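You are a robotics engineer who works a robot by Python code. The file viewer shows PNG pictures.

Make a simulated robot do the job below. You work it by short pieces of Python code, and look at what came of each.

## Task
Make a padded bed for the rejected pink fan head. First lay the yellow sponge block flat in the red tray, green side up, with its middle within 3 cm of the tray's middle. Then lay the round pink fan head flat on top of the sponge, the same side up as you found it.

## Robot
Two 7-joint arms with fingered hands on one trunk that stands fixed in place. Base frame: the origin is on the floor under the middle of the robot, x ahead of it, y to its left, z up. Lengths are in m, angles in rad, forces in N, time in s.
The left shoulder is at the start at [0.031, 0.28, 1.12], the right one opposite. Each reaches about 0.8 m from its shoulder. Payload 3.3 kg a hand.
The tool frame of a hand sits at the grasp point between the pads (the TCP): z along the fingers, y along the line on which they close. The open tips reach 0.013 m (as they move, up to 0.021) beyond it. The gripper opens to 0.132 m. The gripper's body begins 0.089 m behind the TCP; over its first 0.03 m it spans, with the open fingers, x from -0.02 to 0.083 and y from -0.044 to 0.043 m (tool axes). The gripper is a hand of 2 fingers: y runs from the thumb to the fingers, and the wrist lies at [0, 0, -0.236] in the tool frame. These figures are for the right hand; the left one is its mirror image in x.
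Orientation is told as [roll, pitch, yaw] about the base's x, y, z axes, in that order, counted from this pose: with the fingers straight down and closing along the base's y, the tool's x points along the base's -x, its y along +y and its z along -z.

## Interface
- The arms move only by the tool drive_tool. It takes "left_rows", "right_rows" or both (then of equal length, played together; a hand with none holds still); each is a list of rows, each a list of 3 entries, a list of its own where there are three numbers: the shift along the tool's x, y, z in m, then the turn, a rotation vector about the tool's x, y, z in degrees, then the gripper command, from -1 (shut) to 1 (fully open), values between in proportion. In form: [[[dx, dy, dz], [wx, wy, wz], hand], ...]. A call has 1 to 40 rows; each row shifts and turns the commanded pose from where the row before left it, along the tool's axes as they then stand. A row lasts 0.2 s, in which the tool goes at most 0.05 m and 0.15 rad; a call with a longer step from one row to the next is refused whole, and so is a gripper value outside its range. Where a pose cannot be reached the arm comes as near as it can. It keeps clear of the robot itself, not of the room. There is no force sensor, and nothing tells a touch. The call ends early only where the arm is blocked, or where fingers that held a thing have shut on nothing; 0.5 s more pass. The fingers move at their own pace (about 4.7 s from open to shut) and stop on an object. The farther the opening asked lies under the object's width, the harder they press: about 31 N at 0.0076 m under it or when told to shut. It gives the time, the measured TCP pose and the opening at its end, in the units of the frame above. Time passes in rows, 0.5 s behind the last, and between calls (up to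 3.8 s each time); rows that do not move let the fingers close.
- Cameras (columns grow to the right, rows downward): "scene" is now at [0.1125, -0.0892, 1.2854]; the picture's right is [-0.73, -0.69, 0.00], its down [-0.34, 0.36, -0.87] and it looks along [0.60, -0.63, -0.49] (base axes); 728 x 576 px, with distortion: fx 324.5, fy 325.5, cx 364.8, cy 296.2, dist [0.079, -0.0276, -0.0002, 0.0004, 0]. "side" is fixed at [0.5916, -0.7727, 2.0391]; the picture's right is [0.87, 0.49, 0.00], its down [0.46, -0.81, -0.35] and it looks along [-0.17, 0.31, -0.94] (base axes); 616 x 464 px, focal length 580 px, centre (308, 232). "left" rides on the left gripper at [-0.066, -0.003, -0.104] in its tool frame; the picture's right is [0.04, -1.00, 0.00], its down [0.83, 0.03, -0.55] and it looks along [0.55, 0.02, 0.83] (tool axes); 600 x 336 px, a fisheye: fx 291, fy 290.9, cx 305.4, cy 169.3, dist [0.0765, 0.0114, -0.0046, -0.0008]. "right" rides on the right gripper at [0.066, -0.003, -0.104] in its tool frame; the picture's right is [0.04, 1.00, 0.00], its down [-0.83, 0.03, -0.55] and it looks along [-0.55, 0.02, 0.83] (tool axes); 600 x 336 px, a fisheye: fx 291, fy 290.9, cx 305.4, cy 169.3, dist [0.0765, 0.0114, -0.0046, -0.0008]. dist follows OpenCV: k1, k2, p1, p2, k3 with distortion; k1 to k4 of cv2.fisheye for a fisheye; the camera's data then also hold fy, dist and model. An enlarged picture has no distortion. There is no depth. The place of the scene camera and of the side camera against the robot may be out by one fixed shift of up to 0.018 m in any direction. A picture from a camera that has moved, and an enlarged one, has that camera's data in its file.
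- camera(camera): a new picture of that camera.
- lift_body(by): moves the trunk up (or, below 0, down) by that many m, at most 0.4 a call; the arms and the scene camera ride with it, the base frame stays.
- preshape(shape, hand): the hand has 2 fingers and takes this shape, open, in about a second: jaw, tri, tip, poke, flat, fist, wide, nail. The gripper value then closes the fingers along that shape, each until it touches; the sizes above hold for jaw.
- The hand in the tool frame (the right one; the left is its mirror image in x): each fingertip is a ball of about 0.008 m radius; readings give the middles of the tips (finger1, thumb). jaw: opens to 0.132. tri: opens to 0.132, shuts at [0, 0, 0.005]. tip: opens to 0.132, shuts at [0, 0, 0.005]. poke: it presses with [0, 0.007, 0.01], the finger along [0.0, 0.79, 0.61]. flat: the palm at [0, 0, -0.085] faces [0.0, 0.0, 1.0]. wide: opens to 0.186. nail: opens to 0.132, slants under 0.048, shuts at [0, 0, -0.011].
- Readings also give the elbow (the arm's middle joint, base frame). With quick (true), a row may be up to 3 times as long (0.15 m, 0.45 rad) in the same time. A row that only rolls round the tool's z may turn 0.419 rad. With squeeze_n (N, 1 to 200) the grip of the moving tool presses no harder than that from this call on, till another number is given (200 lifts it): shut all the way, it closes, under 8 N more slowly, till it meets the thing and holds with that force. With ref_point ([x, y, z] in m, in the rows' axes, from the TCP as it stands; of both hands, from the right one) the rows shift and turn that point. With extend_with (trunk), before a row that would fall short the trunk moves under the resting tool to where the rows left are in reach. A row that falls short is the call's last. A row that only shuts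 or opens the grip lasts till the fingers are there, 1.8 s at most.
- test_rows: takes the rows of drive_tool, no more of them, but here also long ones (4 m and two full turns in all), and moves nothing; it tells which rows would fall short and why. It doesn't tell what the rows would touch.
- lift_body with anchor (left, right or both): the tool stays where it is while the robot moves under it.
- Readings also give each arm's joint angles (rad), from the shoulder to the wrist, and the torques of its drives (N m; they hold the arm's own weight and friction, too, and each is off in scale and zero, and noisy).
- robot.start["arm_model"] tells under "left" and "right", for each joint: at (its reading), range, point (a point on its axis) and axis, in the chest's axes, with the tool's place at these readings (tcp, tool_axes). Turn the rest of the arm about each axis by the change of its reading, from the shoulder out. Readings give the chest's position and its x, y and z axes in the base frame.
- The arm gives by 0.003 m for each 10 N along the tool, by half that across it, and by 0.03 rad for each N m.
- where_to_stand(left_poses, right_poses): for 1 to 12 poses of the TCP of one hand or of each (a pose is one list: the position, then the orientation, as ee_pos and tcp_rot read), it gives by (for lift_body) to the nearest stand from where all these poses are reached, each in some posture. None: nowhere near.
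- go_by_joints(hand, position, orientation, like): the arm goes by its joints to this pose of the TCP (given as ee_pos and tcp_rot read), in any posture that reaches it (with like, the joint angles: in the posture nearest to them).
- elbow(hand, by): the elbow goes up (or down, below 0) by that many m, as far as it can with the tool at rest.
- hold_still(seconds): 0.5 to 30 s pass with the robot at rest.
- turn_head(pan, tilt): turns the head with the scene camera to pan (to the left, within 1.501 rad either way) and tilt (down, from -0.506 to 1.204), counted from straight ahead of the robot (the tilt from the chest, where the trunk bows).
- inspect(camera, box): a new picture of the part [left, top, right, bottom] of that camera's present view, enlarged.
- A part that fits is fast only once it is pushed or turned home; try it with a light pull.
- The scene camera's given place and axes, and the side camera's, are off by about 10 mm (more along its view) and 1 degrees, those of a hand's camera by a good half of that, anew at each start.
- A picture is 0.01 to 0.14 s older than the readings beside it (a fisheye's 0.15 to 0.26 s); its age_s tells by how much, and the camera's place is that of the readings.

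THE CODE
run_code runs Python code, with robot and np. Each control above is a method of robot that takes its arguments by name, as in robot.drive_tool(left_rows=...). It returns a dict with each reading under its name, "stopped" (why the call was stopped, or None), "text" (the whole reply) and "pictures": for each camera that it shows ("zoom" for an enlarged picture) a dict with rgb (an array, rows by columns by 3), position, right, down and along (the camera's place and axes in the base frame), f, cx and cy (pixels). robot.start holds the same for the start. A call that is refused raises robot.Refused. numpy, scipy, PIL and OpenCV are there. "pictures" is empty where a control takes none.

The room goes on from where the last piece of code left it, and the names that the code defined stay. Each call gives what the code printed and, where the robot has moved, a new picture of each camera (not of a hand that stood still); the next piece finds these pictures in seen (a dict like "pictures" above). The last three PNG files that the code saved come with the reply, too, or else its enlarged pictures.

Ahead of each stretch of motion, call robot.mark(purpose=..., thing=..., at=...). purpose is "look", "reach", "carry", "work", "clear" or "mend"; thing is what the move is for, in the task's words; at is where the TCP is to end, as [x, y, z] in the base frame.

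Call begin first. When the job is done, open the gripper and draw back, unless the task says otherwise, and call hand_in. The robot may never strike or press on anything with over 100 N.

Request:
begin()

```text
The code runs in /workdir/runs/start0.
t: 0.0
left_ee_pos: [0.2793, -0.0479, 1.0554]
left_tcp_rot: [0.001, 0.003, 0.0]
left_gripper_width: 0.1318
left_shape: jaw
left_fingertips: [[0.0003, 0.0739, 0.0043], [-0.0002, -0.0745, 0.0049]]
left_joint angles: [2.731, -0.302, -1.922, 1.443, -0.841, 1.117, -1.143]
left_joint torques: [9.19, 6.11, 3.02, -4.32, -0.06, -0.08, -0.08]
left_elbow: [0.1598, 0.1694, 1.355]
right_ee_pos: [0.3885, -0.4121, 1.0234]
right_tcp_rot: [0.0, 0.001, -0.002]
right_gripper_width: 0.1319
right_shape: jaw
right_fingertips: [[-0.0001, 0.074, 0.0049], [-0.0004, -0.0742, 0.0051]]
right_joint angles: [2.414, -0.204, 1.939, 1.587, 1.388, 0.766, 1.833]
right_joint torques: [12.86, -1.9, -4.98, -3.67, 0.03, -0.13, -0.01]
right_elbow: [0.242, -0.2474, 1.3189]
trunk travel left (down, up): [-0.402, 0.359]
chest position: [0.0145, -0.0021, 1.1208]
chest axes: [[0.9985, 0.0003, -0.0546], [-0.0002, 1.0, 0.0016], [0.0546, -0.0016, 0.9985]]
head pan, tilt: [-0.815, 0.51]
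at 0 s; pictures: scene, right, left, side
```

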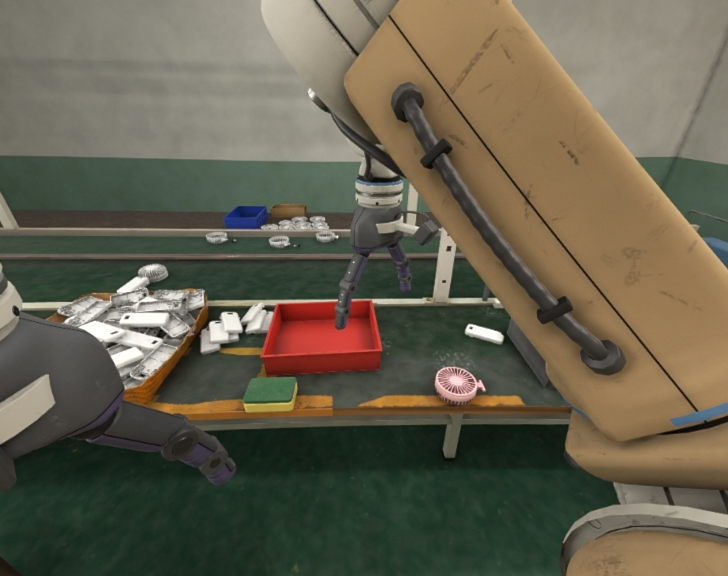

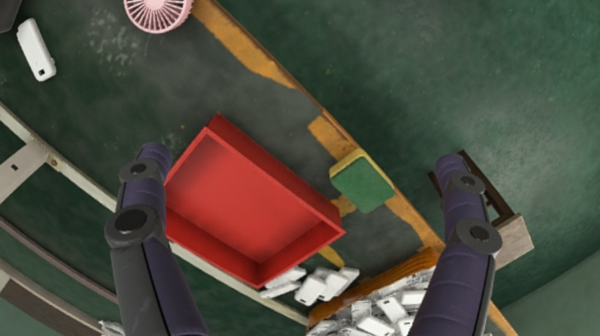

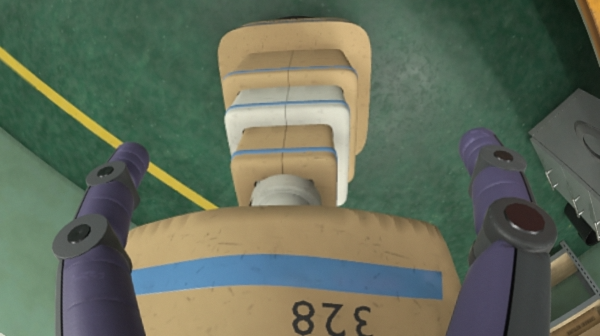

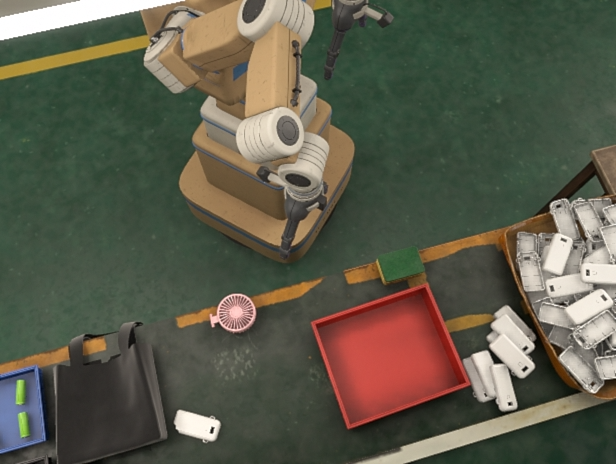

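```python
S=robot.start
print(S.keys())
for k,p in S['pictures'].items():
    print(k,{a:b for a,b in p.items() if a!='rgb'})
print(S['arm_model'])
Z={}
Z['s_sp']=robot.inspect(camera='scene',box=[225,355,315,425])['pictures']['zoom']
Z['s_fan']=robot.inspect(camera='scene',box=[415,350,505,420])['pictures']['zoom']
Z['s_tray']=robot.inspect(camera='scene',box=[245,280,395,390])['pictures']['zoom']
for k,p in Z.items():
    print(k,p['rgb'].shape,{a:b for a,b in p.items() if a!='rgb'})
```

```text
dict_keys(['stopped', 'text', 't', 'left_ee_pos', 'left_tcp_rot', 'left_gripper_width', 'left_shape', 'left_fingertips', 'left_joint angles', 'left_joint torques', 'left_elbow', 'right_ee_pos', 'right_tcp_rot', 'right_gripper_width', 'right_shape', 'right_fingertips', 'right_joint angles', 'right_joint torques', 'right_elbow', 'trunk travel left (down, up)', 'chest position', 'chest axes', 'head pan, tilt', 'pictures', 'arm_model'])
scene {'position': array([ 0.1125, -0.0892,  1.2854]), 'right': array([-0.7279, -0.6857,  0.0013]), 'down': array([-0.3374,  0.3564, -0.8713]), 'along': array([ 0.597 , -0.6346, -0.4908]), 'f': 324.5, 'cx': 364.8, 'cy': 296.2, 'fy': 325.5, 'dist': array([ 0.079 , -0.0276, -0.0002,  0.0004,  0.    ]), 'model': 'radial', 'age_s': 0.025}
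right {'position': array([ 0.3222, -0.415 ,  1.1267]), 'right': array([-0.0414,  0.9991,  0.0011]), 'down': array([0.833 , 0.0339, 0.5522]), 'along': array([ 0.5517,  0.0238, -0.8338]), 'f': 291.0, 'cx': 305.4, 'cy': 169.3, 'fy': 290.9, 'dist': array([ 0.0765,  0.0114, -0.0046, -0.0008]), 'model': 'fisheye', 'age_s': 0.163}
left {'position': array([ 0.347 , -0.0504,  1.1591]), 'right': array([-0.0412, -0.9992, -0.0019]), 'down': array([-0.8311,  0.0332,  0.5552]), 'along': array([-0.5547,  0.0245, -0.8317]), 'f': 291.0, 'cx': 305.4, 'cy': 169.3, 'fy': 290.9, 'dist': array([ 0.0765,  0.0114, -0.0046, -0.0008]), 'model': 'fisheye', 'age_s': 0.187}
side {'position': array([ 0.5916, -0.7727,  2.0391]), 'right': array([0.8695, 0.4939, 0.    ]), 'down': array([ 0.4619, -0.8132, -0.354 ]), 'along': array([-0.1749,  0.3078, -0.9352]), 'f': 579.7, 'cx': 308.0, 'cy': 232.0, 'age_s': 0.029}
{'left': {'at': [2.73179, -0.30194, -1.92248, 1.44391, -0.84195, 1.11649, -1.14371], 'range': [[-1.15192, 2.96706], [-0.40143, 2.56563], [-2.56563, 2.56563], [0.03491, 2.51327], [-1.46608, 1.46608], [-2.00713, 2.00713], [-3.00197, 3.00197]], 'point': [[0.0162, 0.2159, 0.0005], [0.0162, 0.282, 0.0004], [0.0492, 0.2561, 0.077], [0.132, 0.1704, 0.2448], [0.1917, -0.0183, 0.216], [0.2513, -0.0447, 0.1882], [0.2544, -0.0448, 0.1333]], 'axis': [[-0.0001, -1.0, 0.0016], [-0.9185, 0.0007, 0.3954], [-0.3774, 0.2961, -0.8774], [0.9029, 0.3283, -0.2776], [-0.3484, 0.1802, -0.9199], [0.4134, 0.9103, 0.0218], [-0.0561, 0.0015, 0.9984]], 'slides': [False, False, False, False, False, False, False], 'tcp': [0.2645, -0.0451, -0.0477], 'tool_axes': [[-0.9984, -0.0003, -0.0561], [-0.0003, 1.0, -0.0016], [0.0561, -0.0015, -0.9984]]}, 'right': {'at': [2.41362, -0.20351, 1.93871, 1.58598, 1.38754, 0.76568, 1.83329],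 'range': [[-1.15192, 2.96706], [-0.40143, 2.56563], [-2.56563, 2.56563], [0.03491, 2.51327], [-1.46608, 1.46608], [-2.00713, 2.00713], [-3.00197, 3.00197]], 'point': [[0.0162, -0.2124, 0.0011], [0.0162, -0.2784, 0.0012], [0.0729, -0.2607, 0.0653], [0.2164, -0.2451, 0.212], [0.3111, -0.4213, 0.2115], [0.3613, -0.4087, 0.1633], [0.3645, -0.4089, 0.1083]], 'axis': [[-0.0001, -1.0, 0.0016], [0.7487, -0.0011, -0.6629], [0.6492, 0.2033, 0.7329], [0.6504, 0.3512, -0.6735], [0.6551, 0.1893, 0.7314], [-0.2594, 0.9656, -0.0176], [0.0576, -0.0027, -0.9983]], 'slides': [False, False, False, False, False, False, False], 'tcp': [0.3749, -0.4094, -0.0727], 'tool_axes': [[-0.9983, -0.0005, -0.0576], [-0.0004, 1.0, -0.0027], [0.0576, -0.0027, -0.9983]]}}
s_sp (575, 728, 3) {'position': array([ 0.1125, -0.0892,  1.2854]), 'right': array([-0.7279, -0.6857,  0.0013]), 'down': array([-0.3374,  0.3564, -0.8713]), 'along': array([ 0.597 , -0.6346, -0.4908]), 'f': 2670.1, 'cx': 1132.9, 'cy': -472.0, 'age_s': 0.025}
s_fan (575, 728, 3) {'position': array([ 0.1125, -0.0892,  1.2854]), 'right': array([-0.7279, -0.6857,  0.0013]), 'down': array([-0.3374,  0.3564, -0.8713]), 'along': array([ 0.597 , -0.6346, -0.4908]), 'f': 2670.1, 'cx': -407.8, 'cy': -432.0, 'age_s': 0.025}
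s_tray (575, 728, 3) {'position': array([ 0.1125, -0.0892,  1.2854]), 'right': array([-0.7279, -0.6857,  0.0013]), 'down': array([-0.3374,  0.3564, -0.8713]), 'along': array([ 0.597 , -0.6346, -0.4908]), 'f': 1587.8, 'cx': 580.4, 'cy': 99.4, 'age_s': 0.025}
at 0 s; pictures: 002_zoom.png, 003_zoom.png, 004_zoom.png
```

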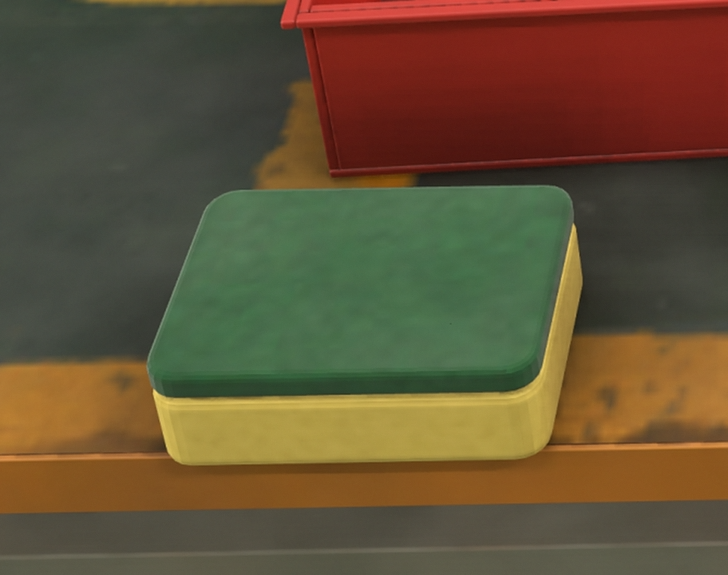

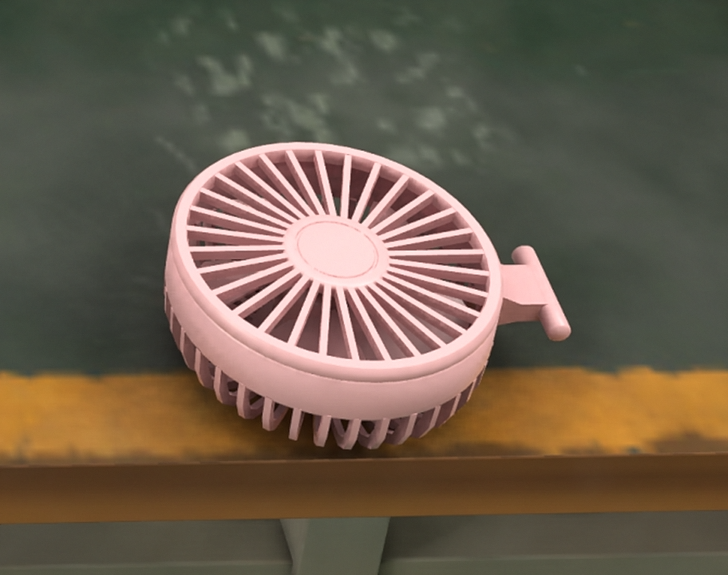

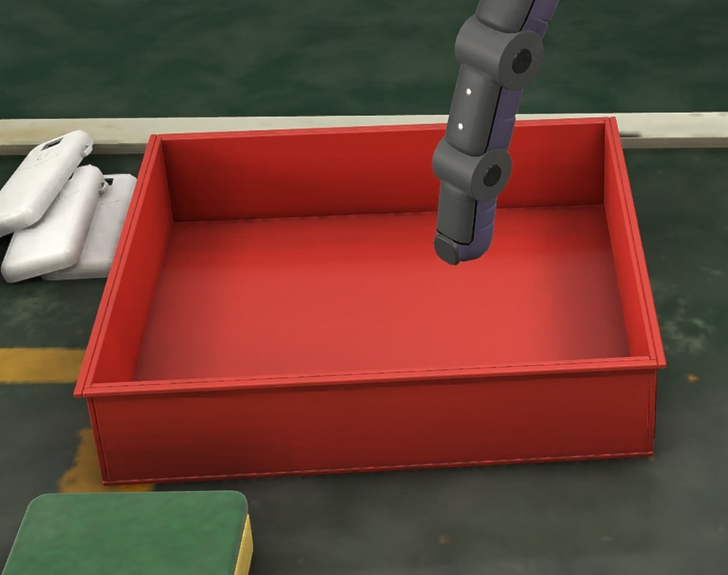

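```python
Z['d_sp']=robot.inspect(camera='side',box=[360,230,445,300])['pictures']['zoom']
Z['d_fan']=robot.inspect(camera='side',box=[190,280,275,350])['pictures']['zoom']
Z['d_tray']=robot.inspect(camera='side',box=[295,270,495,440])['pictures']['zoom']
for k,p in Z.items():
    print(k,p['rgb'].shape,{a:b for a,b in p.items() if a!='rgb'})
```

```text
s_sp (575, 728, 3) {'position': array([ 0.1125, -0.0892,  1.2854]), 'right': array([-0.7279, -0.6857,  0.0013]), 'down': array([-0.3374,  0.3564, -0.8713]), 'along': array([ 0.597 , -0.6346, -0.4908]), 'f': 2670.1, 'cx': 1132.9, 'cy': -472.0, 'age_s': 0.025}
s_fan (575, 728, 3) {'position': array([ 0.1125, -0.0892,  1.2854]), 'right': array([-0.7279, -0.6857,  0.0013]), 'down': array([-0.3374,  0.3564, -0.8713]), 'along': array([ 0.597 , -0.6346, -0.4908]), 'f': 2670.1, 'cx': -407.8, 'cy': -432.0, 'age_s': 0.025}
s_tray (575, 728, 3) {'position': array([ 0.1125, -0.0892,  1.2854]), 'right': array([-0.7279, -0.6857,  0.0013]), 'down': array([-0.3374,  0.3564, -0.8713]), 'along': array([ 0.597 , -0.6346, -0.4908]), 'f': 1587.8, 'cx': 580.4, 'cy': 99.4, 'age_s': 0.025}
d_sp (464, 616, 3) {'position': array([ 0.5916, -0.7727,  2.0391]), 'right': array([0.8695, 0.4939, 0.    ]), 'down': array([ 0.4619, -0.8132, -0.354 ]), 'along': array([-0.1749,  0.3078, -0.9352]), 'f': 3842.3, 'cx': -318.4, 'cy': 13.3, 'age_s': 0.029}
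d_fan (464, 616, 3) {'position': array([ 0.5916, -0.7727,  2.0391]), 'right': array([0.8695, 0.4939, 0.    ]), 'down': array([ 0.4619, -0.8132, -0.354 ]), 'along': array([-0.1749,  0.3078, -0.9352]), 'f': 3842.3, 'cx': 808.5, 'cy': -318.2, 'age_s': 0.029}
d_tray (464, 616, 3) {'position': array([ 0.5916, -0.7727,  2.0391]), 'right': array([0.8695, 0.4939, 0.    ]), 'down': array([ 0.4619, -0.8132, -0.354 ]), 'along': array([-0.1749,  0.3078, -0.9352]), 'f': 1582.1, 'cx': 70.5, 'cy': -103.7, 'age_s': 0.029}
at 0 s; pictures: 005_zoom.png, 006_zoom.png, 007_zoom.png
```

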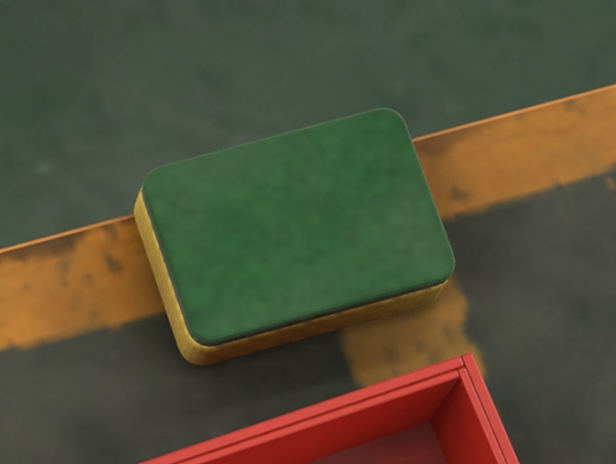

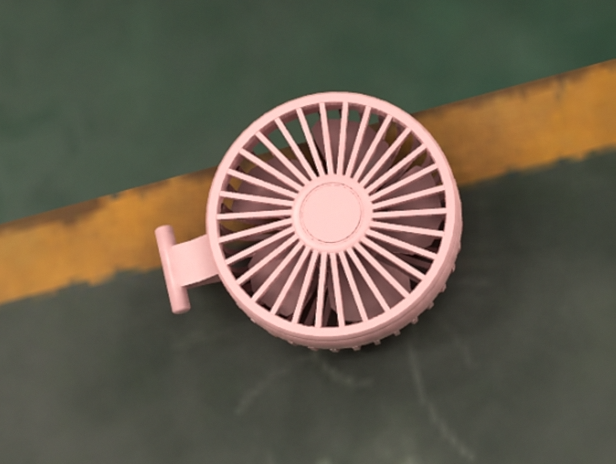

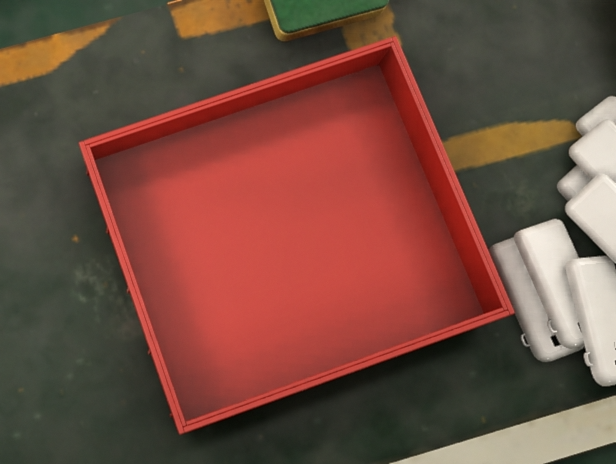

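```python
Z['r_sp']=robot.inspect(camera='right',box=[305,135,425,225])['pictures']['zoom']
Z['r_tray']=robot.inspect(camera='right',box=[130,100,380,300])['pictures']['zoom']
Z['r_fan']=robot.inspect(camera='right',box=[105,0,215,60])['pictures']['zoom']
for k in ['r_sp','r_tray','r_fan']:
    p=Z[k];print(k,p['rgb'].shape,{a:b for a,b in p.items() if a!='rgb'})
import cv2
def ray(p,uv):
    u,v=uv
    K=np.array([[p['f'],0,p['cx']],[0,p.get('fy',p['f']),p['cy']],[0,0,1.]])
    pt=np.array([[[u,v]]],float)
    m=p.get('model')
    if m=='fisheye': x,y=cv2.fisheye.undistortPoints(pt,K,np.array(p['dist'],float)).ravel()
    elif m=='radial': x,y=cv2.undistortPoints(pt,K,np.array(p['dist'],float)).ravel()
    else: x,y=(u-p['cx'])/K[0,0],(v-p['cy'])/K[1,1]
    d=x*np.array(p['right'])+y*np.array(p['down'])+np.array(p['along'])
    return np.array(p['position'],float),d/np.linalg.norm(d)
def tri(obs):
    A=np.zeros((3,3));b=np.zeros(3);rs=[ray(p,uv) for p,uv in obs]
    for o,d in rs:
        M=np.eye(3)-np.outer(d,d);A+=M;b+=M@o
    X=np.linalg.solve(A,b)
    return X.round(4),[round(float(np.linalg.norm(np.cross(X-o,d))),4) for o,d in rs]
def onz(p,uv,z):
    o,d=ray(p,uv);return o+d*(z-o[2])/d[2]
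def proj(p,X):
    X=np.atleast_2d(X)-np.array(p['position'])
    c=np.stack([X@p['right'],X@p['down'],X@p['along']],1)
    K=np.array([[p['f'],0,p['cx']],[0,p.get('fy',p['f']),p['cy']],[0,0,1.]])
    m=p.get('model')
    if m=='fisheye': return cv2.fisheye.projectPoints(c[None],np.zeros(3),np.zeros(3),K,np.array(p['dist'],float))[0][0]
    return cv2.projectPoints(c,np.zeros(3),np.zeros(3),K,np.array(p['dist'],float) if m else None)[0][:,0]
for n,a,b in [('near-left',(74,395),(399,38)),('near-right',(666,366),(79,143)),('far-right',(615,117),(181,434)),('far-left',(151,135),(514,314))]:
    print(n,tri([(Z['s_tray'],a),(Z['d_tray'],b)]))
print('fan hub',tri([(Z['s_fan'],(337,250)),(Z['d_fan'],(331,212))]))
print('fan pin',tri([(Z['s_fan'],(560,333)),(Z['d_fan'],(163,228))]),tri([(Z['s_fan'],(521,251)),(Z['d_fan'],(181,311))]))
print('sponge top',tri([(Z['s_sp'],(372,275)),(Z['d_sp'],(298,225))]))
```

```text
r_sp (600, 600, 3) {'position': array([ 0.3222, -0.415 ,  1.1267]), 'right': array([-0.0414,  0.9991,  0.0011]), 'down': array([0.833 , 0.0339, 0.5522]), 'along': array([ 0.5517,  0.0238, -0.8338]), 'f': 1378.8, 'cx': 1.7, 'cy': 245.9, 'age_s': 0.163}
r_tray (600, 600, 3) {'position': array([ 0.3222, -0.415 ,  1.1267]), 'right': array([-0.0414,  0.9991,  0.0011]), 'down': array([0.833 , 0.0339, 0.5522]), 'along': array([ 0.5517,  0.0238, -0.8338]), 'f': 612.1, 'cx': 431.4, 'cy': 220.8, 'age_s': 0.163}
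r_fan (600, 600, 3) {'position': array([ 0.3222, -0.415 ,  1.1267]), 'right': array([-0.0414,  0.9991,  0.0011]), 'down': array([0.833 , 0.0339, 0.5522]), 'along': array([ 0.5517,  0.0238, -0.8338]), 'f': 1109.9, 'cx': 966.8, 'cy': 930.3, 'age_s': 0.163}
near-left (array([ 0.6543, -0.342 ,  0.819 ]), [0.0056, 0.0056])
near-right (array([ 0.4754, -0.5423,  0.8174]), [0.0063, 0.0063])
far-right (array([ 0.6453, -0.6931,  0.8196]), [0.0055, 0.0055])
far-left (array([ 0.8215, -0.4936,  0.8209]), [0.006, 0.006])
fan hub (array([ 0.3197, -0.5999,  0.7936]), [0.0063, 0.0063])
fan pin (array([ 0.2701, -0.6302,  0.7764]), [0.0061, 0.0061]) (array([ 0.2909, -0.6506,  0.777 ]), [0.0063, 0.0063])
sponge top (array([ 0.5826, -0.3207,  0.793 ]), [0.0065, 0.0065])
at 0 s; pictures: 008_zoom.png, 009_zoom.png, 010_zoom.png
```

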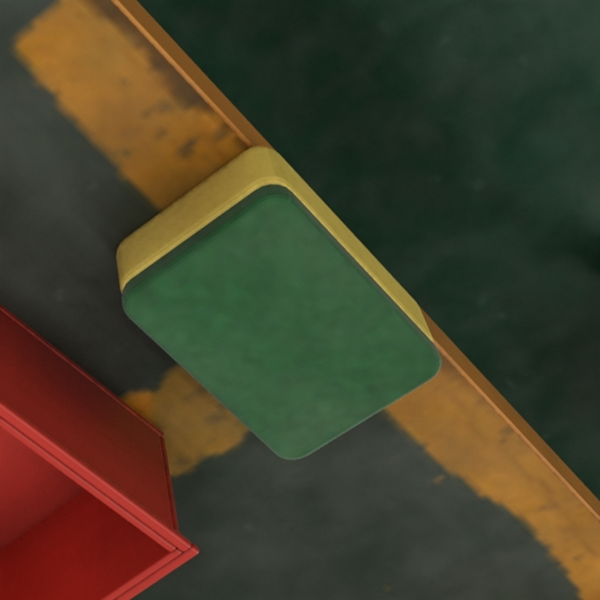

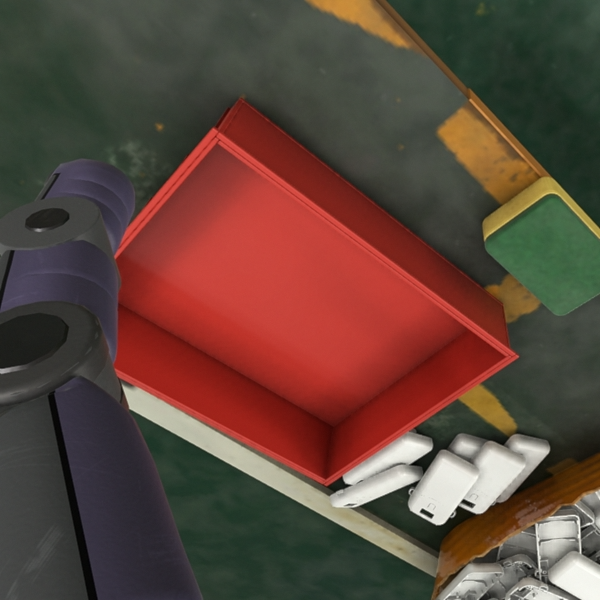

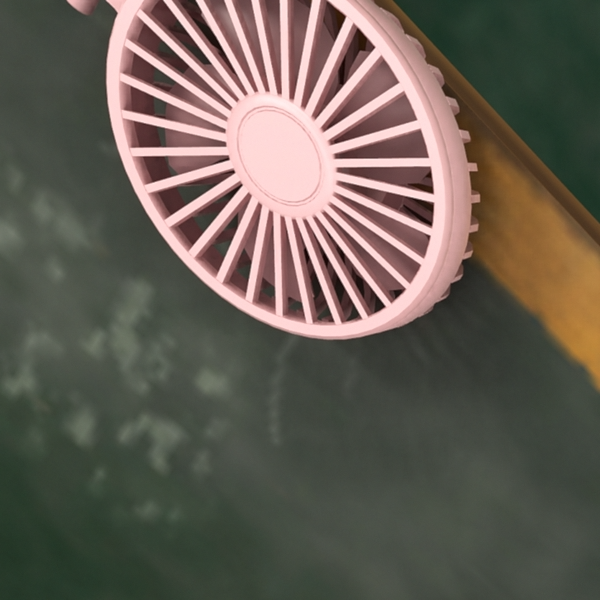

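```python
from scipy.spatial.transform import Rotation as R
from PIL import Image, ImageDraw
R0=np.diag([-1.,1,-1])
def Rt(rpy): return R.from_euler('xyz',rpy).as_matrix()@R0
def tips(r,h): 
    return np.array(r[h+'_ee_pos'])+np.array(r[h+'_fingertips'])@Rt(r[h+'_tcp_rot']).T
Z['s_rh']=robot.inspect(camera='scene',box=[315,245,435,340])['pictures']['zoom']
Z['s_lh']=robot.inspect(camera='scene',box=[150,410,270,505])['pictures']['zoom']
Z['d_rh']=robot.inspect(camera='side',box=[250,170,360,260])['pictures']['zoom']
Z['d_lh']=robot.inspect(camera='side',box=[290,10,400,100])['pictures']['zoom']
def over(p,pts,col=(0,255,255)):
    im=Image.fromarray(p['rgb']);d=ImageDraw.Draw(im)
    for u,v in proj(p,pts):
        d.line([u-5,v,u+5,v],fill=col);d.line([u,v-5,u,v+5],fill=col)
    return im
def cat(ims):
    W=sum(i.width for i in ims);H=max(i.height for i in ims);o=Image.new('RGB',(W,H));x=0
    for i in ims:o.paste(i,(x,0));x+=i.width
    return o
T=np.vstack([tips(S,'right'),tips(S,'left')]);print(T)
cat([over(Z['s_rh'],T),over(Z['s_lh'],T)]).save('a.png')
cat([over(Z['d_rh'],T),over(Z['d_lh'],T)]).save('b.png')
over(S['pictures']['right'],T[:2]).resize((1200,672)).save('c.png')
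for k in ['s_rh','s_lh','d_rh','d_lh']: print(k,proj(Z[k],T).round(0))
```

```text
[[ 0.3887431  -0.33810034  1.0184999 ]
 [ 0.3887465  -0.48630064  1.0182996 ]
 [ 0.27898732  0.02600426  1.05117482]
 [ 0.27948508 -0.12239506  1.05042492]]
s_rh [[  169.   530.]
 [  557.   302.]
 [-2497.  2948.]
 [ -525.  1450.]]
s_lh [[ 1162.  -459.]
 [ 1561.  -692.]
 [-1572.  2022.]
 [  450.   485.]]
d_rh [[ 425.   91.]
 [ 227.  416.]
 [ 623. -765.]
 [ 450. -499.]]
d_lh [[ 219.  916.]
 [  20. 1241.]
 [ 417.   60.]
 [ 243.  326.]]
at 0 s; pictures: a.png, b.png, c.png
```

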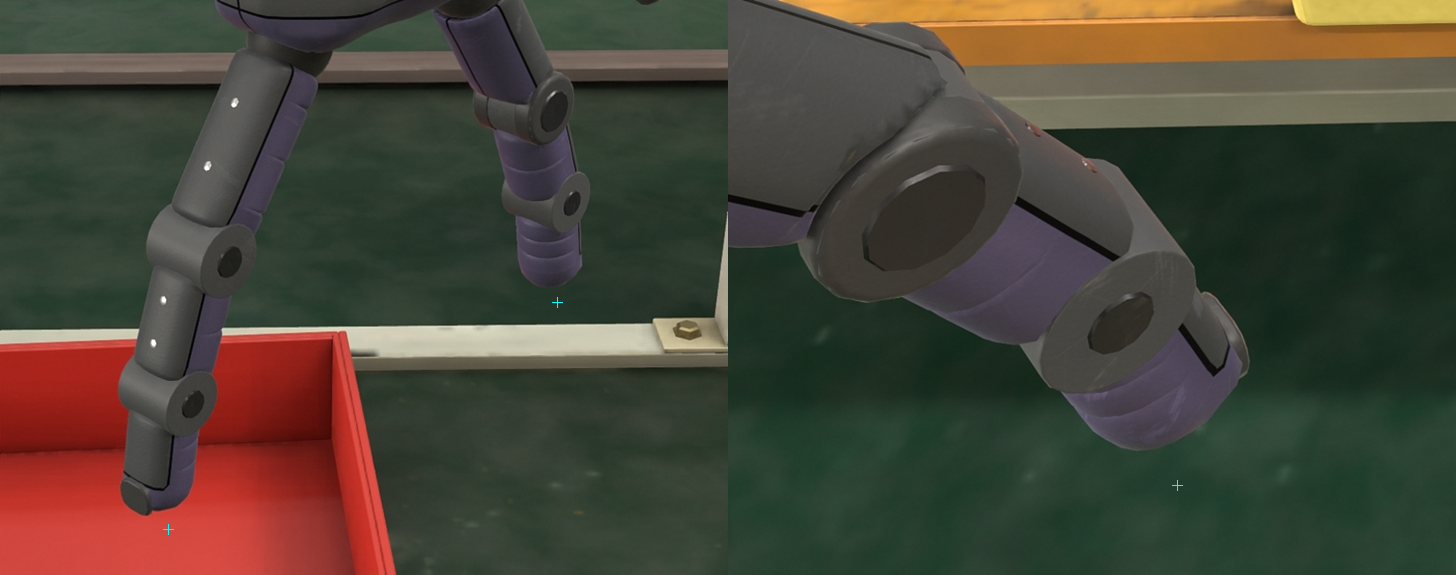

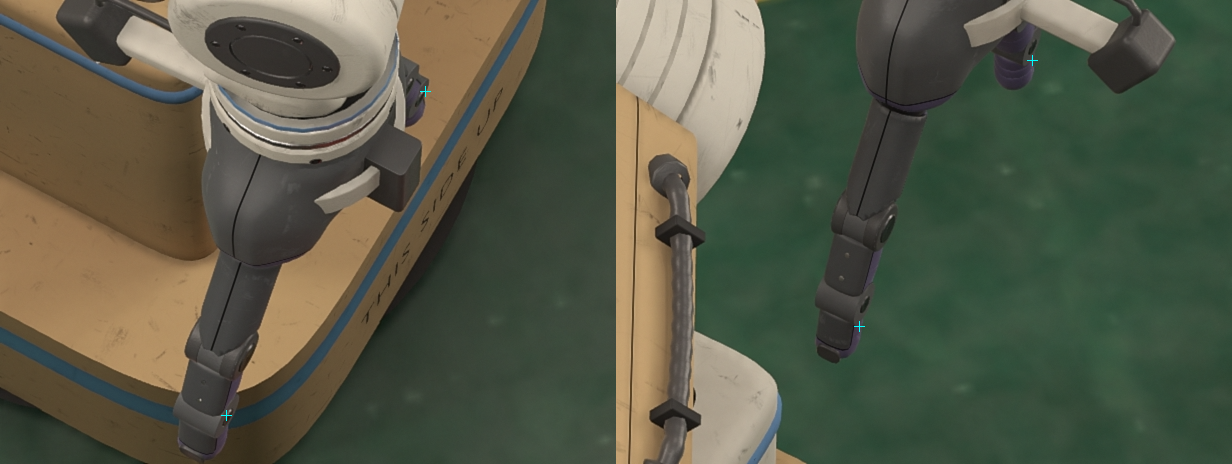

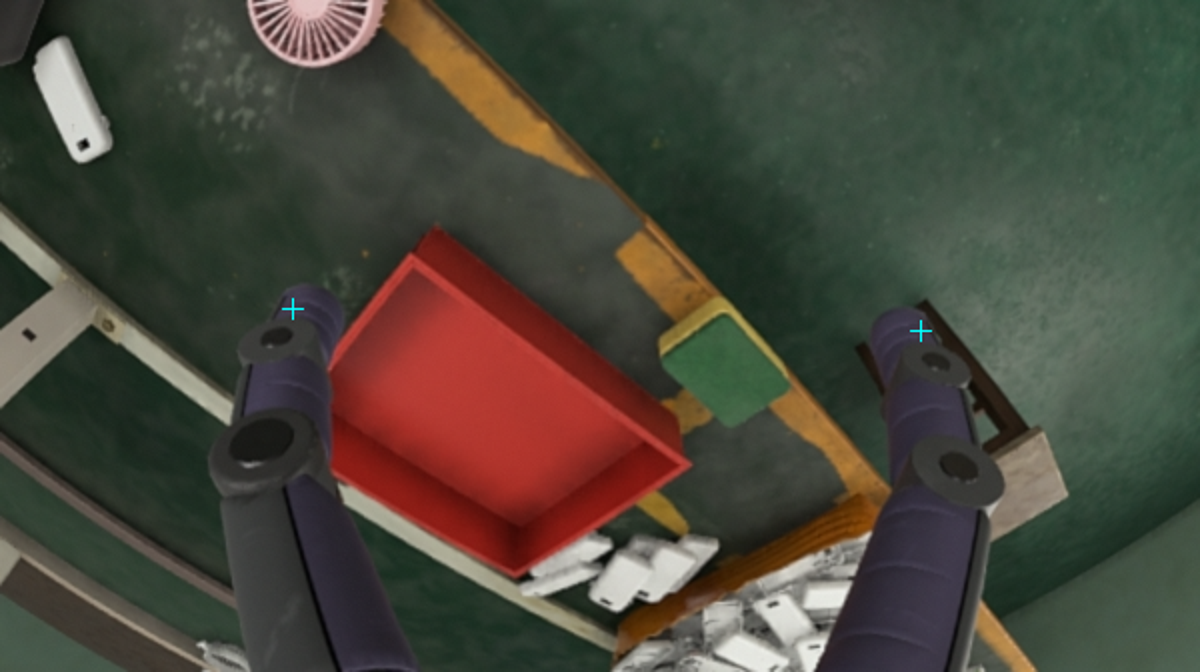

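```python
from scipy.optimize import least_squares
camof=lambda k:{'s':'scene','d':'side','r':'right'}[k[0]]
pts={
 'tNL':[('s_tray',(74,395)),('d_tray',(399,38)),('r_tray',(519,356)),('r_sp',(199,551)),('d_sp',(472,353))],
 'tNR':[('s_tray',(666,365)),('d_tray',(79,143)),('r_tray',(213,127))],
 'tFR':[('s_tray',(615,117)),('d_tray',(181,434))],
 'tFL':[('s_tray',(151,135)),('d_tray',(514,314)),('r_tray',(327,486))],
 'tbNR':[('s_tray',(654,455)),('r_tray',(242,97))],
 'tbNL':[('s_tray',(103,485)),('s_sp',(331,177)),('r_sp',(164,434))],
 'tiFL':[('s_tray',(174,221)),('r_tray',(333,427))],
 'hub':[('s_fan',(337,250)),('d_fan',(331,212)),('r_fan',(279,156))],
 'dot':[('s_tray',(692,378)),('d_tray',(75,239)),('r_tray',(159,127))],
 'dot2':[('s_tray',(443,540)),('r_tray',(402,147))],
}
known=[('s_rh',(160,480),T[0]),('s_rh',(549,256),T[1]),('s_lh',(435,378),T[3]),
 ('d_rh',(204,438),T[1]),('d_rh',(406,107),T[0]),('d_lh',(222,340),T[3]),('d_lh',(398,72),T[2]),
 ('r0',(155,159),T[1]),('r0',(451.5,169.5),T[0])]
Z['r0']=S['pictures']['right']
def corr(p,c):
    B=np.stack([p['right'],p['down'],p['along']],1)
    q=dict(p);q['position']=np.array(p['position'])+B@c[:3]
    B2=B@R.from_rotvec(c[3:]).as_matrix()
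    q['right'],q['down'],q['along']=B2.T
    return q
cams=['scene','side','right']
def BA(pts,known,verbose=True):
    names=list(pts)
    x0=np.concatenate([np.zeros(18)]+[tri([(Z[k],uv) for k,uv in pts[n]])[0] for n in names])
    def res(x):
        C={c:x[6*i:6*i+6] for i,c in enumerate(cams)};r=[]
        P={n:x[18+3*i:21+3*i] for i,n in enumerate(names)}
        for n in names:
            for k,uv in pts[n]:
                r+=list((proj(corr(Z[k],C[camof(k)]),P[n])[0]-uv)/max(1.5,Z[k]['f']*0.001))
        for k,uv,X in known:
            dist=np.linalg.norm(X-Z[k]['position'])
            r+=list((proj(corr(Z[k],C[camof(k)]),X)[0]-uv)/(Z[k]['f']*0.0015/dist))
        for c,s in zip(cams,[1,1,.55]):
            r+=list(C[c][:3]/(0.01*s))+list(C[c][3:]/(0.013*s))
        zs=np.array([P[n][2] for n in ['tNL','tNR','tFR','tFL']]);r+=list((zs-zs.mean())/0.0007)
        zs=np.array([P[n][2] for n in names if n.startswith('dot') or n.startswith('tb')]);r+=list((zs-zs.mean())/0.001)
        return np.array(r)
    s=least_squares(res,x0,x_scale=0.01)
    cov=np.linalg.inv(s.jac.T@s.jac);sd=np.sqrt(np.diag(cov))
    C={c:s.x[6*i:6*i+6] for i,c in enumerate(cams)};P={n:s.x[18+3*i:21+3*i] for i,n in enumerate(names)}
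    if verbose:
        print('cost',s.cost,'max',abs(s.fun).max())
        for c in C:print(c,C[c].round(4))
        for i,n in enumerate(names):print(n,P[n].round(4),sd[18+3*i:21+3*i].round(4))
    return C,P
C,P=BA(pts,known)
cz=lambda k:corr(Z[k],C[camof(k)])
print('sponge',tri([(cz('s_sp'),(372,275)),(cz('d_sp'),(298,225)),(cz('r_sp'),(283,330))]))
print('tray mid',np.mean([P[n] for n in ['tNL','tNR','tFR','tFL']],0))
```

```text
cost 6.301550534100499 max 1.566008624035752
scene [ 0.0034  0.0082 -0.0029 -0.0078 -0.0021 -0.0028]
side [ 0.004  -0.0043  0.0075  0.0022  0.0032  0.0015]
right [-0.0002 -0.0019 -0.0086 -0.0027  0.005   0.0009]
tNL [ 0.6523 -0.333   0.807 ] [0.0022 0.0014 0.0025]
tNR [ 0.4724 -0.5333  0.8072] [0.0016 0.0015 0.0025]
tFR [ 0.6429 -0.6846  0.807 ] [0.0025 0.0022 0.0027]
tFL [ 0.8217 -0.4852  0.8071] [0.0032 0.0019 0.0027]
tbNR [ 0.4777 -0.5326  0.7489] [0.0019 0.0018 0.003 ]
tbNL [ 0.6526 -0.3387  0.7485] [0.0026 0.0015 0.0029]
tiFL [ 0.8137 -0.4869  0.7502] [0.006  0.0028 0.0051]
hub [ 0.316  -0.5899  0.785 ] [0.0014 0.0018 0.0026]
dot [ 0.502  -0.5911  0.7483] [0.002  0.0019 0.0029]
dot2 [ 0.5105 -0.4254  0.7487] [0.002  0.0014 0.003 ]
sponge (array([ 0.5808, -0.3113,  0.78  ]), [0.0008, 0.0005, 0.0011])
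tray mid [ 0.64732102 -0.509041    0.80708613]
at 0 s; pictures: none, as the robot has not moved
```

```python
def edge(k,a,b,z):
    A=onz(cz(k),a,z);B=onz(cz(k),b,z);d=B-A
    return A,B,np.degrees(np.arctan2(d[1],d[0]))
zs=0.780
E=[edge('d_sp',(160,166),(375,109),zs),edge('d_sp',(215,345),(442,280),zs),edge('d_sp',(143,192),(190,333),zs),edge('d_sp',(405,123),(453,256),zs)]
for e in E:print(e)
ang=np.radians((E[0][2]+E[1][2])/2);u=np.array([np.cos(ang),np.sin(ang),0]);v=np.array([-u[1],u[0],0])
print('v',[((e[0]+e[1])/2)@v for e in E[:2]],'u',[((e[0]+e[1])/2)@u for e in E[2:]])
E2=[edge('s_sp',(170,376),(515,369),zs),edge('s_sp',(235,190),(550,185),zs),edge('s_sp',(541,350),(572,205),zs),edge('s_sp',(150,352),(208,206),zs)]
print([e[2] for e in E2]);print('v',[((e[0]+e[1])/2)@v for e in E2[:2]],'u',[((e[0]+e[1])/2)@u for e in E2[2:]])
print('tray rim v',P['tNL']@v,P['tNR']@v,'u',P['tNL']@u,P['tNR']@u)
print('bench edge',[x@v for x in edge('s_sp',(0,455),(728,442),.7485)[:2]],[x@v for x in edge('d_sp',(0,251),(616,84),.7485)[:2]])
print('sponge bottom',[x@v for x in edge('s_sp',(190,465),(520,459),.7485)[:2]])
d=P['tNL']-P['tNR'];print('tray',np.degrees(np.arctan2(d[1],d[0])),np.linalg.norm(d),np.linalg.norm(P['tFL']-P['tNL']))
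# fan
for k,l in [('d_fan',[(206,215),(331,92),(456,212),(331,338)]),('s_fan',[(173,235),(295,142),(501,285),(380,368)])]:
    for uv in l:
        X=onz(cz(k),uv,0.783);print(k,X.round(4),np.linalg.norm((X-P['hub'])[:2]).round(4))
a=tri([(cz('s_fan'),(560,333)),(cz('d_fan'),(163,228))]);b=tri([(cz('s_fan'),(521,251)),(cz('d_fan'),(181,311))]);print(a,b)
m=(a[0]+b[0])/2-P['hub'];print(m,np.degrees(np.arctan2(m[1],m[0])))
print('fan v',P['hub']@v)
robot.inspect(camera='scene',box=[428,358,492,412])
```

```text
(array([ 0.53044504, -0.31530682,  0.78      ]), array([ 0.5857977 , -0.26009691,  0.78      ]), np.float64(44.926021241150586))
(array([ 0.57555236, -0.36310202,  0.78      ]), array([ 0.63253799, -0.30453603,  0.78      ]), np.float64(45.78356218689294))
(array([ 0.52962786, -0.32657692,  0.78      ]), array([ 0.56629428, -0.36350297,  0.78      ]), np.float64(-45.20213006515662))
(array([ 0.59705989, -0.25961702,  0.78      ]), array([ 0.63213232, -0.29495859,  0.78      ]), np.float64(-45.21899382728098))
v [np.float64(-0.5992599278493542), np.float64(-0.6643406251998544)] u [np.float64(0.13957407709242267), np.float64(0.23460322830552918)]
[np.float64(-134.8696614254359), np.float64(-135.08210768052206), np.float64(-44.87316436344271), np.float64(-45.646774947578926)]
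v [np.float64(-0.6011958707423939), np.float64(-0.6641989399214874)] u [np.float64(0.14041206098630268), np.float64(0.23535343937534411)]
tray rim v -0.6981073018082178 -0.7108634780713075 u 0.22142234809196265 -0.0474511806714237
bench edge [np.float64(-0.6063322969895767), np.float64(-0.604894714697035)] [np.float64(-0.6044014286485736), np.float64(-0.6050552674653635)]
sponge bottom [np.float64(-0.6017617687329911), np.float64(-0.601135456053583)]
tray 48.071040665743645 0.26917600847261824 0.2277053444244205
d_fan [ 0.2795 -0.6109  0.783 ] 0.0421
d_fan [ 0.2933 -0.555   0.783 ] 0.0416
d_fan [ 0.3509 -0.5693  0.783 ] 0.0406
d_fan [ 0.3371 -0.6252  0.783 ] 0.0412
s_fan [ 0.3506 -0.5671  0.783 ] 0.0414
s_fan [ 0.346  -0.6204  0.783 ] 0.0428
s_fan [ 0.2801 -0.6096  0.783 ] 0.0409
s_fan [ 0.2885 -0.5631  0.783 ] 0.0384
(array([ 0.266 , -0.6198,  0.7685]), [0.0003, 0.0003]) (array([ 0.2867, -0.6402,  0.7687]), [0.0006, 0.0006])
[-0.03961157 -0.04008281 -0.0164077 ] -134.66120386088687
fan v -0.63934119245681
at 0 s; pictures: 015_zoom.png
```

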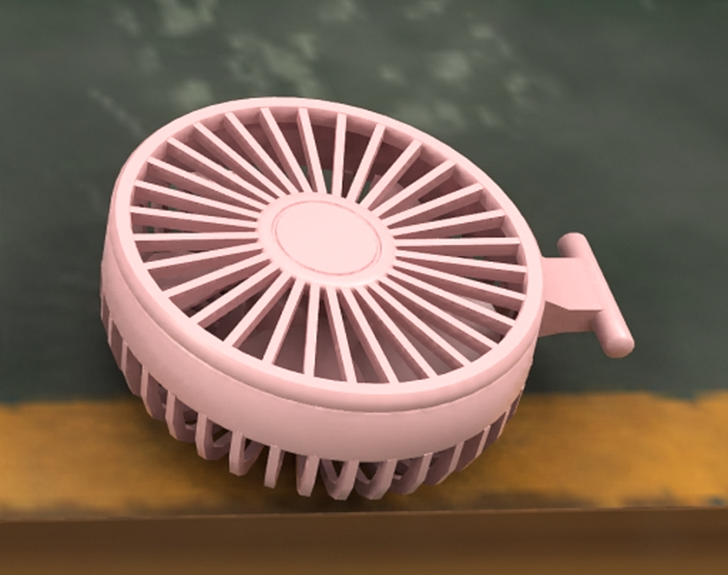

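```python
SP=np.array([0.5815,-0.311,0.765]);TM=np.array([0.6473,-0.509,0.768]);FN=np.array([0.316,-0.590,0.770])
def ori(yaw,tilt,roll=0): return [np.radians(roll),-np.radians(tilt),np.radians(yaw)]
print(Rt(ori(-45,30)).round(2))
for tilt in [0,15,25,35,45]:
    for n,ps in [('sp',[list(SP)+ori(-45,tilt)]),('tray',[list(TM)+ori(-42,tilt)]),('tray-20',[list(TM)+ori(-20,tilt)]),('fan0',[list(FN)+ori(0,tilt)]),('fan-90',[list(FN)+ori(-90,tilt)])]:
        try:
            r=robot.where_to_stand(right_poses=[[float(a) for a in p] for p in ps]);print(tilt,n,r['text'][:200])
        except robot.Refused as e: print(tilt,n,'ref',e)
```

```text
[[-0.61  0.71  0.35]
 [ 0.61  0.71 -0.35]
 [-0.5  -0.   -0.87]]
0 sp by: -0.2
0 tray by: None
0 tray-20 by: None
0 fan0 by: 0.0
0 fan-90 by: 0.0
15 sp by: -0.2
15 tray by: None
15 tray-20 by: None
15 fan0 by: 0.0
15 fan-90 by: 0.0
25 sp by: -0.2
25 tray by: None
25 tray-20 by: None
25 fan0 by: 0.0
25 fan-90 by: 0.0
35 sp by: -0.1
35 tray by: -0.2
35 tray-20 by: -0.2
35 fan0 by: 0.0
35 fan-90 by: 0.0
45 sp by: -0.1
45 tray by: -0.3
45 tray-20 by: -0.3
45 fan0 by: 0.0
45 fan-90 by: 0.0
at 0 s; pictures: scene, side
```

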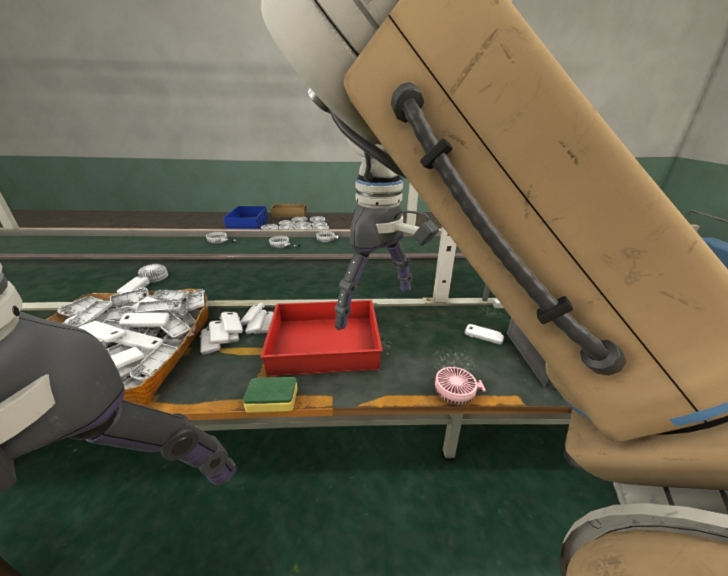

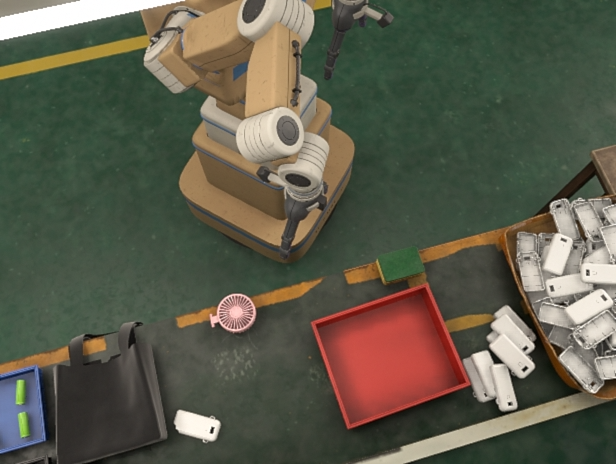

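```python
AM=S['arm_model']['right']
def fk(q,chest,axes,allp=False):
    Rm=np.eye(3);t=np.zeros(3);ps=[]
    for i in range(7):
        a=np.array(AM['axis'][i]);a/=np.linalg.norm(a);p=np.array(AM['point'][i])
        ps.append(Rm@p+t)
        Ri=R.from_rotvec(a*(q[i]-AM['at'][i])).as_matrix()
        t=Rm@(p-Ri@p)+t;Rm=Rm@Ri
    B=np.array(axes).T
    pos=np.array(chest)+B@(Rm@np.array(AM['tcp'])+t);Ro=B@Rm@np.array(AM['tool_axes']).T
    if allp:return pos,Ro,np.array([np.array(chest)+B@p for p in ps])
    return pos,Ro
q0=np.array(S['right_joint angles'])
print(fk(q0,S['chest position'],S['chest axes'],True))
def lean(az,tilt):
    az,tilt=np.radians([az,tilt]);h=np.array([np.cos(az),np.sin(az),0])
    z=h*np.sin(tilt)+np.array([0,0,-np.cos(tilt)]);x=h*np.cos(tilt)+np.array([0,0,np.sin(tilt)])
    return np.stack([x,np.cross(z,x),z],1)
def rpy(M): return [float(a) for a in R.from_matrix(M@R0.T).as_euler('xyz')]
lo,hi=np.array(AM['range']).T
def ik(p,M,q,dz,w=0.002):
    ch=np.array(S['chest position'])+[0,0,dz];qq=np.array(q)
    def f(x):
        a,b=fk(x,ch,S['chest axes']);return np.concatenate([a-p,0.2*R.from_matrix(b@M.T).as_rotvec(),w*(x-qq)])
    s=least_squares(f,np.clip(q,lo+.051,hi-.051),bounds=(lo+.05,hi-.05));return s.x,np.linalg.norm(s.fun[:6])
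for dz in [-.15,-.2]:
  for az in [-25,-42]:
    for tilt in [35,40,45,50]:
        o=[]
        for z in [0.772,0.806,0.85]:
            q,e=ik(np.array([TM[0],TM[1],z]),lean(az,tilt),[2.0,0.1,1.9,0.8,1.0,0.6,-1.0],dz);o.append((round(q[3],2),round(e,4)))
        print(dz,az,tilt,np.array(o).tolist(),q.round(2))
for az in [-25,-42]:
  for tilt in [35,40,45]:
    ps=[list(SP)+rpy(lean(-45,tilt)),list(TM)+rpy(lean(az,tilt)),list(TM+[0,0,.06])+rpy(lean(az,tilt)),list(FN)+rpy(lean(10,tilt))]
    print(az,tilt,robot.where_to_stand(right_poses=[[float(a) for a in p] for p in ps])['text'])
```

```text
(array([ 0.38472608, -0.41092403,  1.02706375]), array([[-9.99948226e-01, -1.18115610e-03,  2.57329407e-03],
       [-1.13935986e-03,  1.00000428e+00, -3.73246202e-04],
       [-2.57388032e-03, -3.62678633e-04, -9.99953569e-01]]), array([[ 0.03077824, -0.2144969 ,  1.12067399],
       [ 0.0307969 , -0.28049706,  1.12066824],
       [ 0.09087894, -0.26284067,  1.18162129],
       [ 0.24211737, -0.24732903,  1.3203374 ],
       [ 0.33665217, -0.42351352,  1.31429816],
       [ 0.38413445, -0.41077405,  1.26345388],
       [ 0.38430281, -0.41084585,  1.2083612 ]]))
-0.15 -25 35 [[0.8, 0.0], [0.77, 0.0], [0.69, 0.0]] [ 2.05  0.14  2.19  0.69  0.83  0.48 -0.69]
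-0.15 -25 40 [[1.0, 0.0], [0.99, 0.0], [0.93, 0.0]] [ 2.05  0.01  2.08  0.93  0.79  0.25 -0.73]
-0.15 -25 45 [[1.15, 0.0], [1.15, 0.0], [1.11, 0.0]] [ 2.05 -0.08  2.04  1.11  0.73  0.08 -0.77]
-0.15 -25 50 [[1.26, 0.0001], [1.27, 0.0001], [1.25, 0.0]] [ 2.04 -0.15  2.04  1.25  0.65 -0.07 -0.79]
-0.15 -42 35 [[0.72, 0.0], [0.69, 0.0], [0.62, 0.0]] [ 2.02  0.1   2.28  0.62  0.65  0.71 -0.48]
-0.15 -42 40 [[0.91, 0.0], [0.9, 0.0], [0.85, 0.0]] [ 2.02 -0.05  2.11  0.85  0.65  0.48 -0.44]
-0.15 -42 45 [[1.06, 0.0], [1.05, 0.0], [1.02, 0.0]] [ 2.01 -0.15  2.05  1.02  0.59  0.32 -0.45]
-0.15 -42 50 [[1.16, 0.0001], [1.17, 0.0], [1.15, 0.0]] [ 1.98 -0.24  2.02  1.15  0.5   0.19 -0.45]
-0.2 -25 35 [[0.75, 0.0], [0.67, 0.0], [0.55, 0.0001]] [ 2.12  0.22  2.34  0.55  0.79  0.71 -0.75]
-0.2 -25 40 [[0.97, 0.0], [0.92, 0.0], [0.81, 0.0]] [ 2.14  0.06  2.09  0.81  0.85  0.39 -0.7 ]
-0.2 -25 45 [[1.14, 0.0], [1.1, 0.0], [1.02, 0.0]] [ 2.14 -0.05  2.03  1.02  0.79  0.19 -0.75]
-0.2 -25 50 [[1.26, 0.0001], [1.24, 0.0], [1.19, 0.0]] [ 2.13 -0.13  2.    1.19  0.73  0.03 -0.79]
-0.2 -42 35 [[0.67, 0.0], [0.61, 0.0001], [0.5, 0.0001]] [ 2.08  0.16  2.42  0.5   0.56  0.91 -0.59]
-0.2 -42 40 [[0.89, 0.0], [0.83, 0.0], [0.73, 0.0]] [ 2.1   0.01  2.16  0.73  0.68  0.63 -0.45]
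-0.2 -42 45 [[1.05, 0.0], [1.01, 0.0], [0.93, 0.0]] [ 2.09 -0.12  2.05  0.93  0.65  0.44 -0.45]
-0.2 -42 50 [[1.17, 0.0], [1.15, 0.0], [1.09, 0.0]] [ 2.07 -0.22  2.    1.09  0.58  0.29 -0.46]
-25 35 by: -0.2
-25 40 by: -0.2
-25 45 by: -0.2
-42 35 by: -0.2
-42 40 by: -0.2
-42 45 by: -0.2
at 0 s; pictures: scene, side
```

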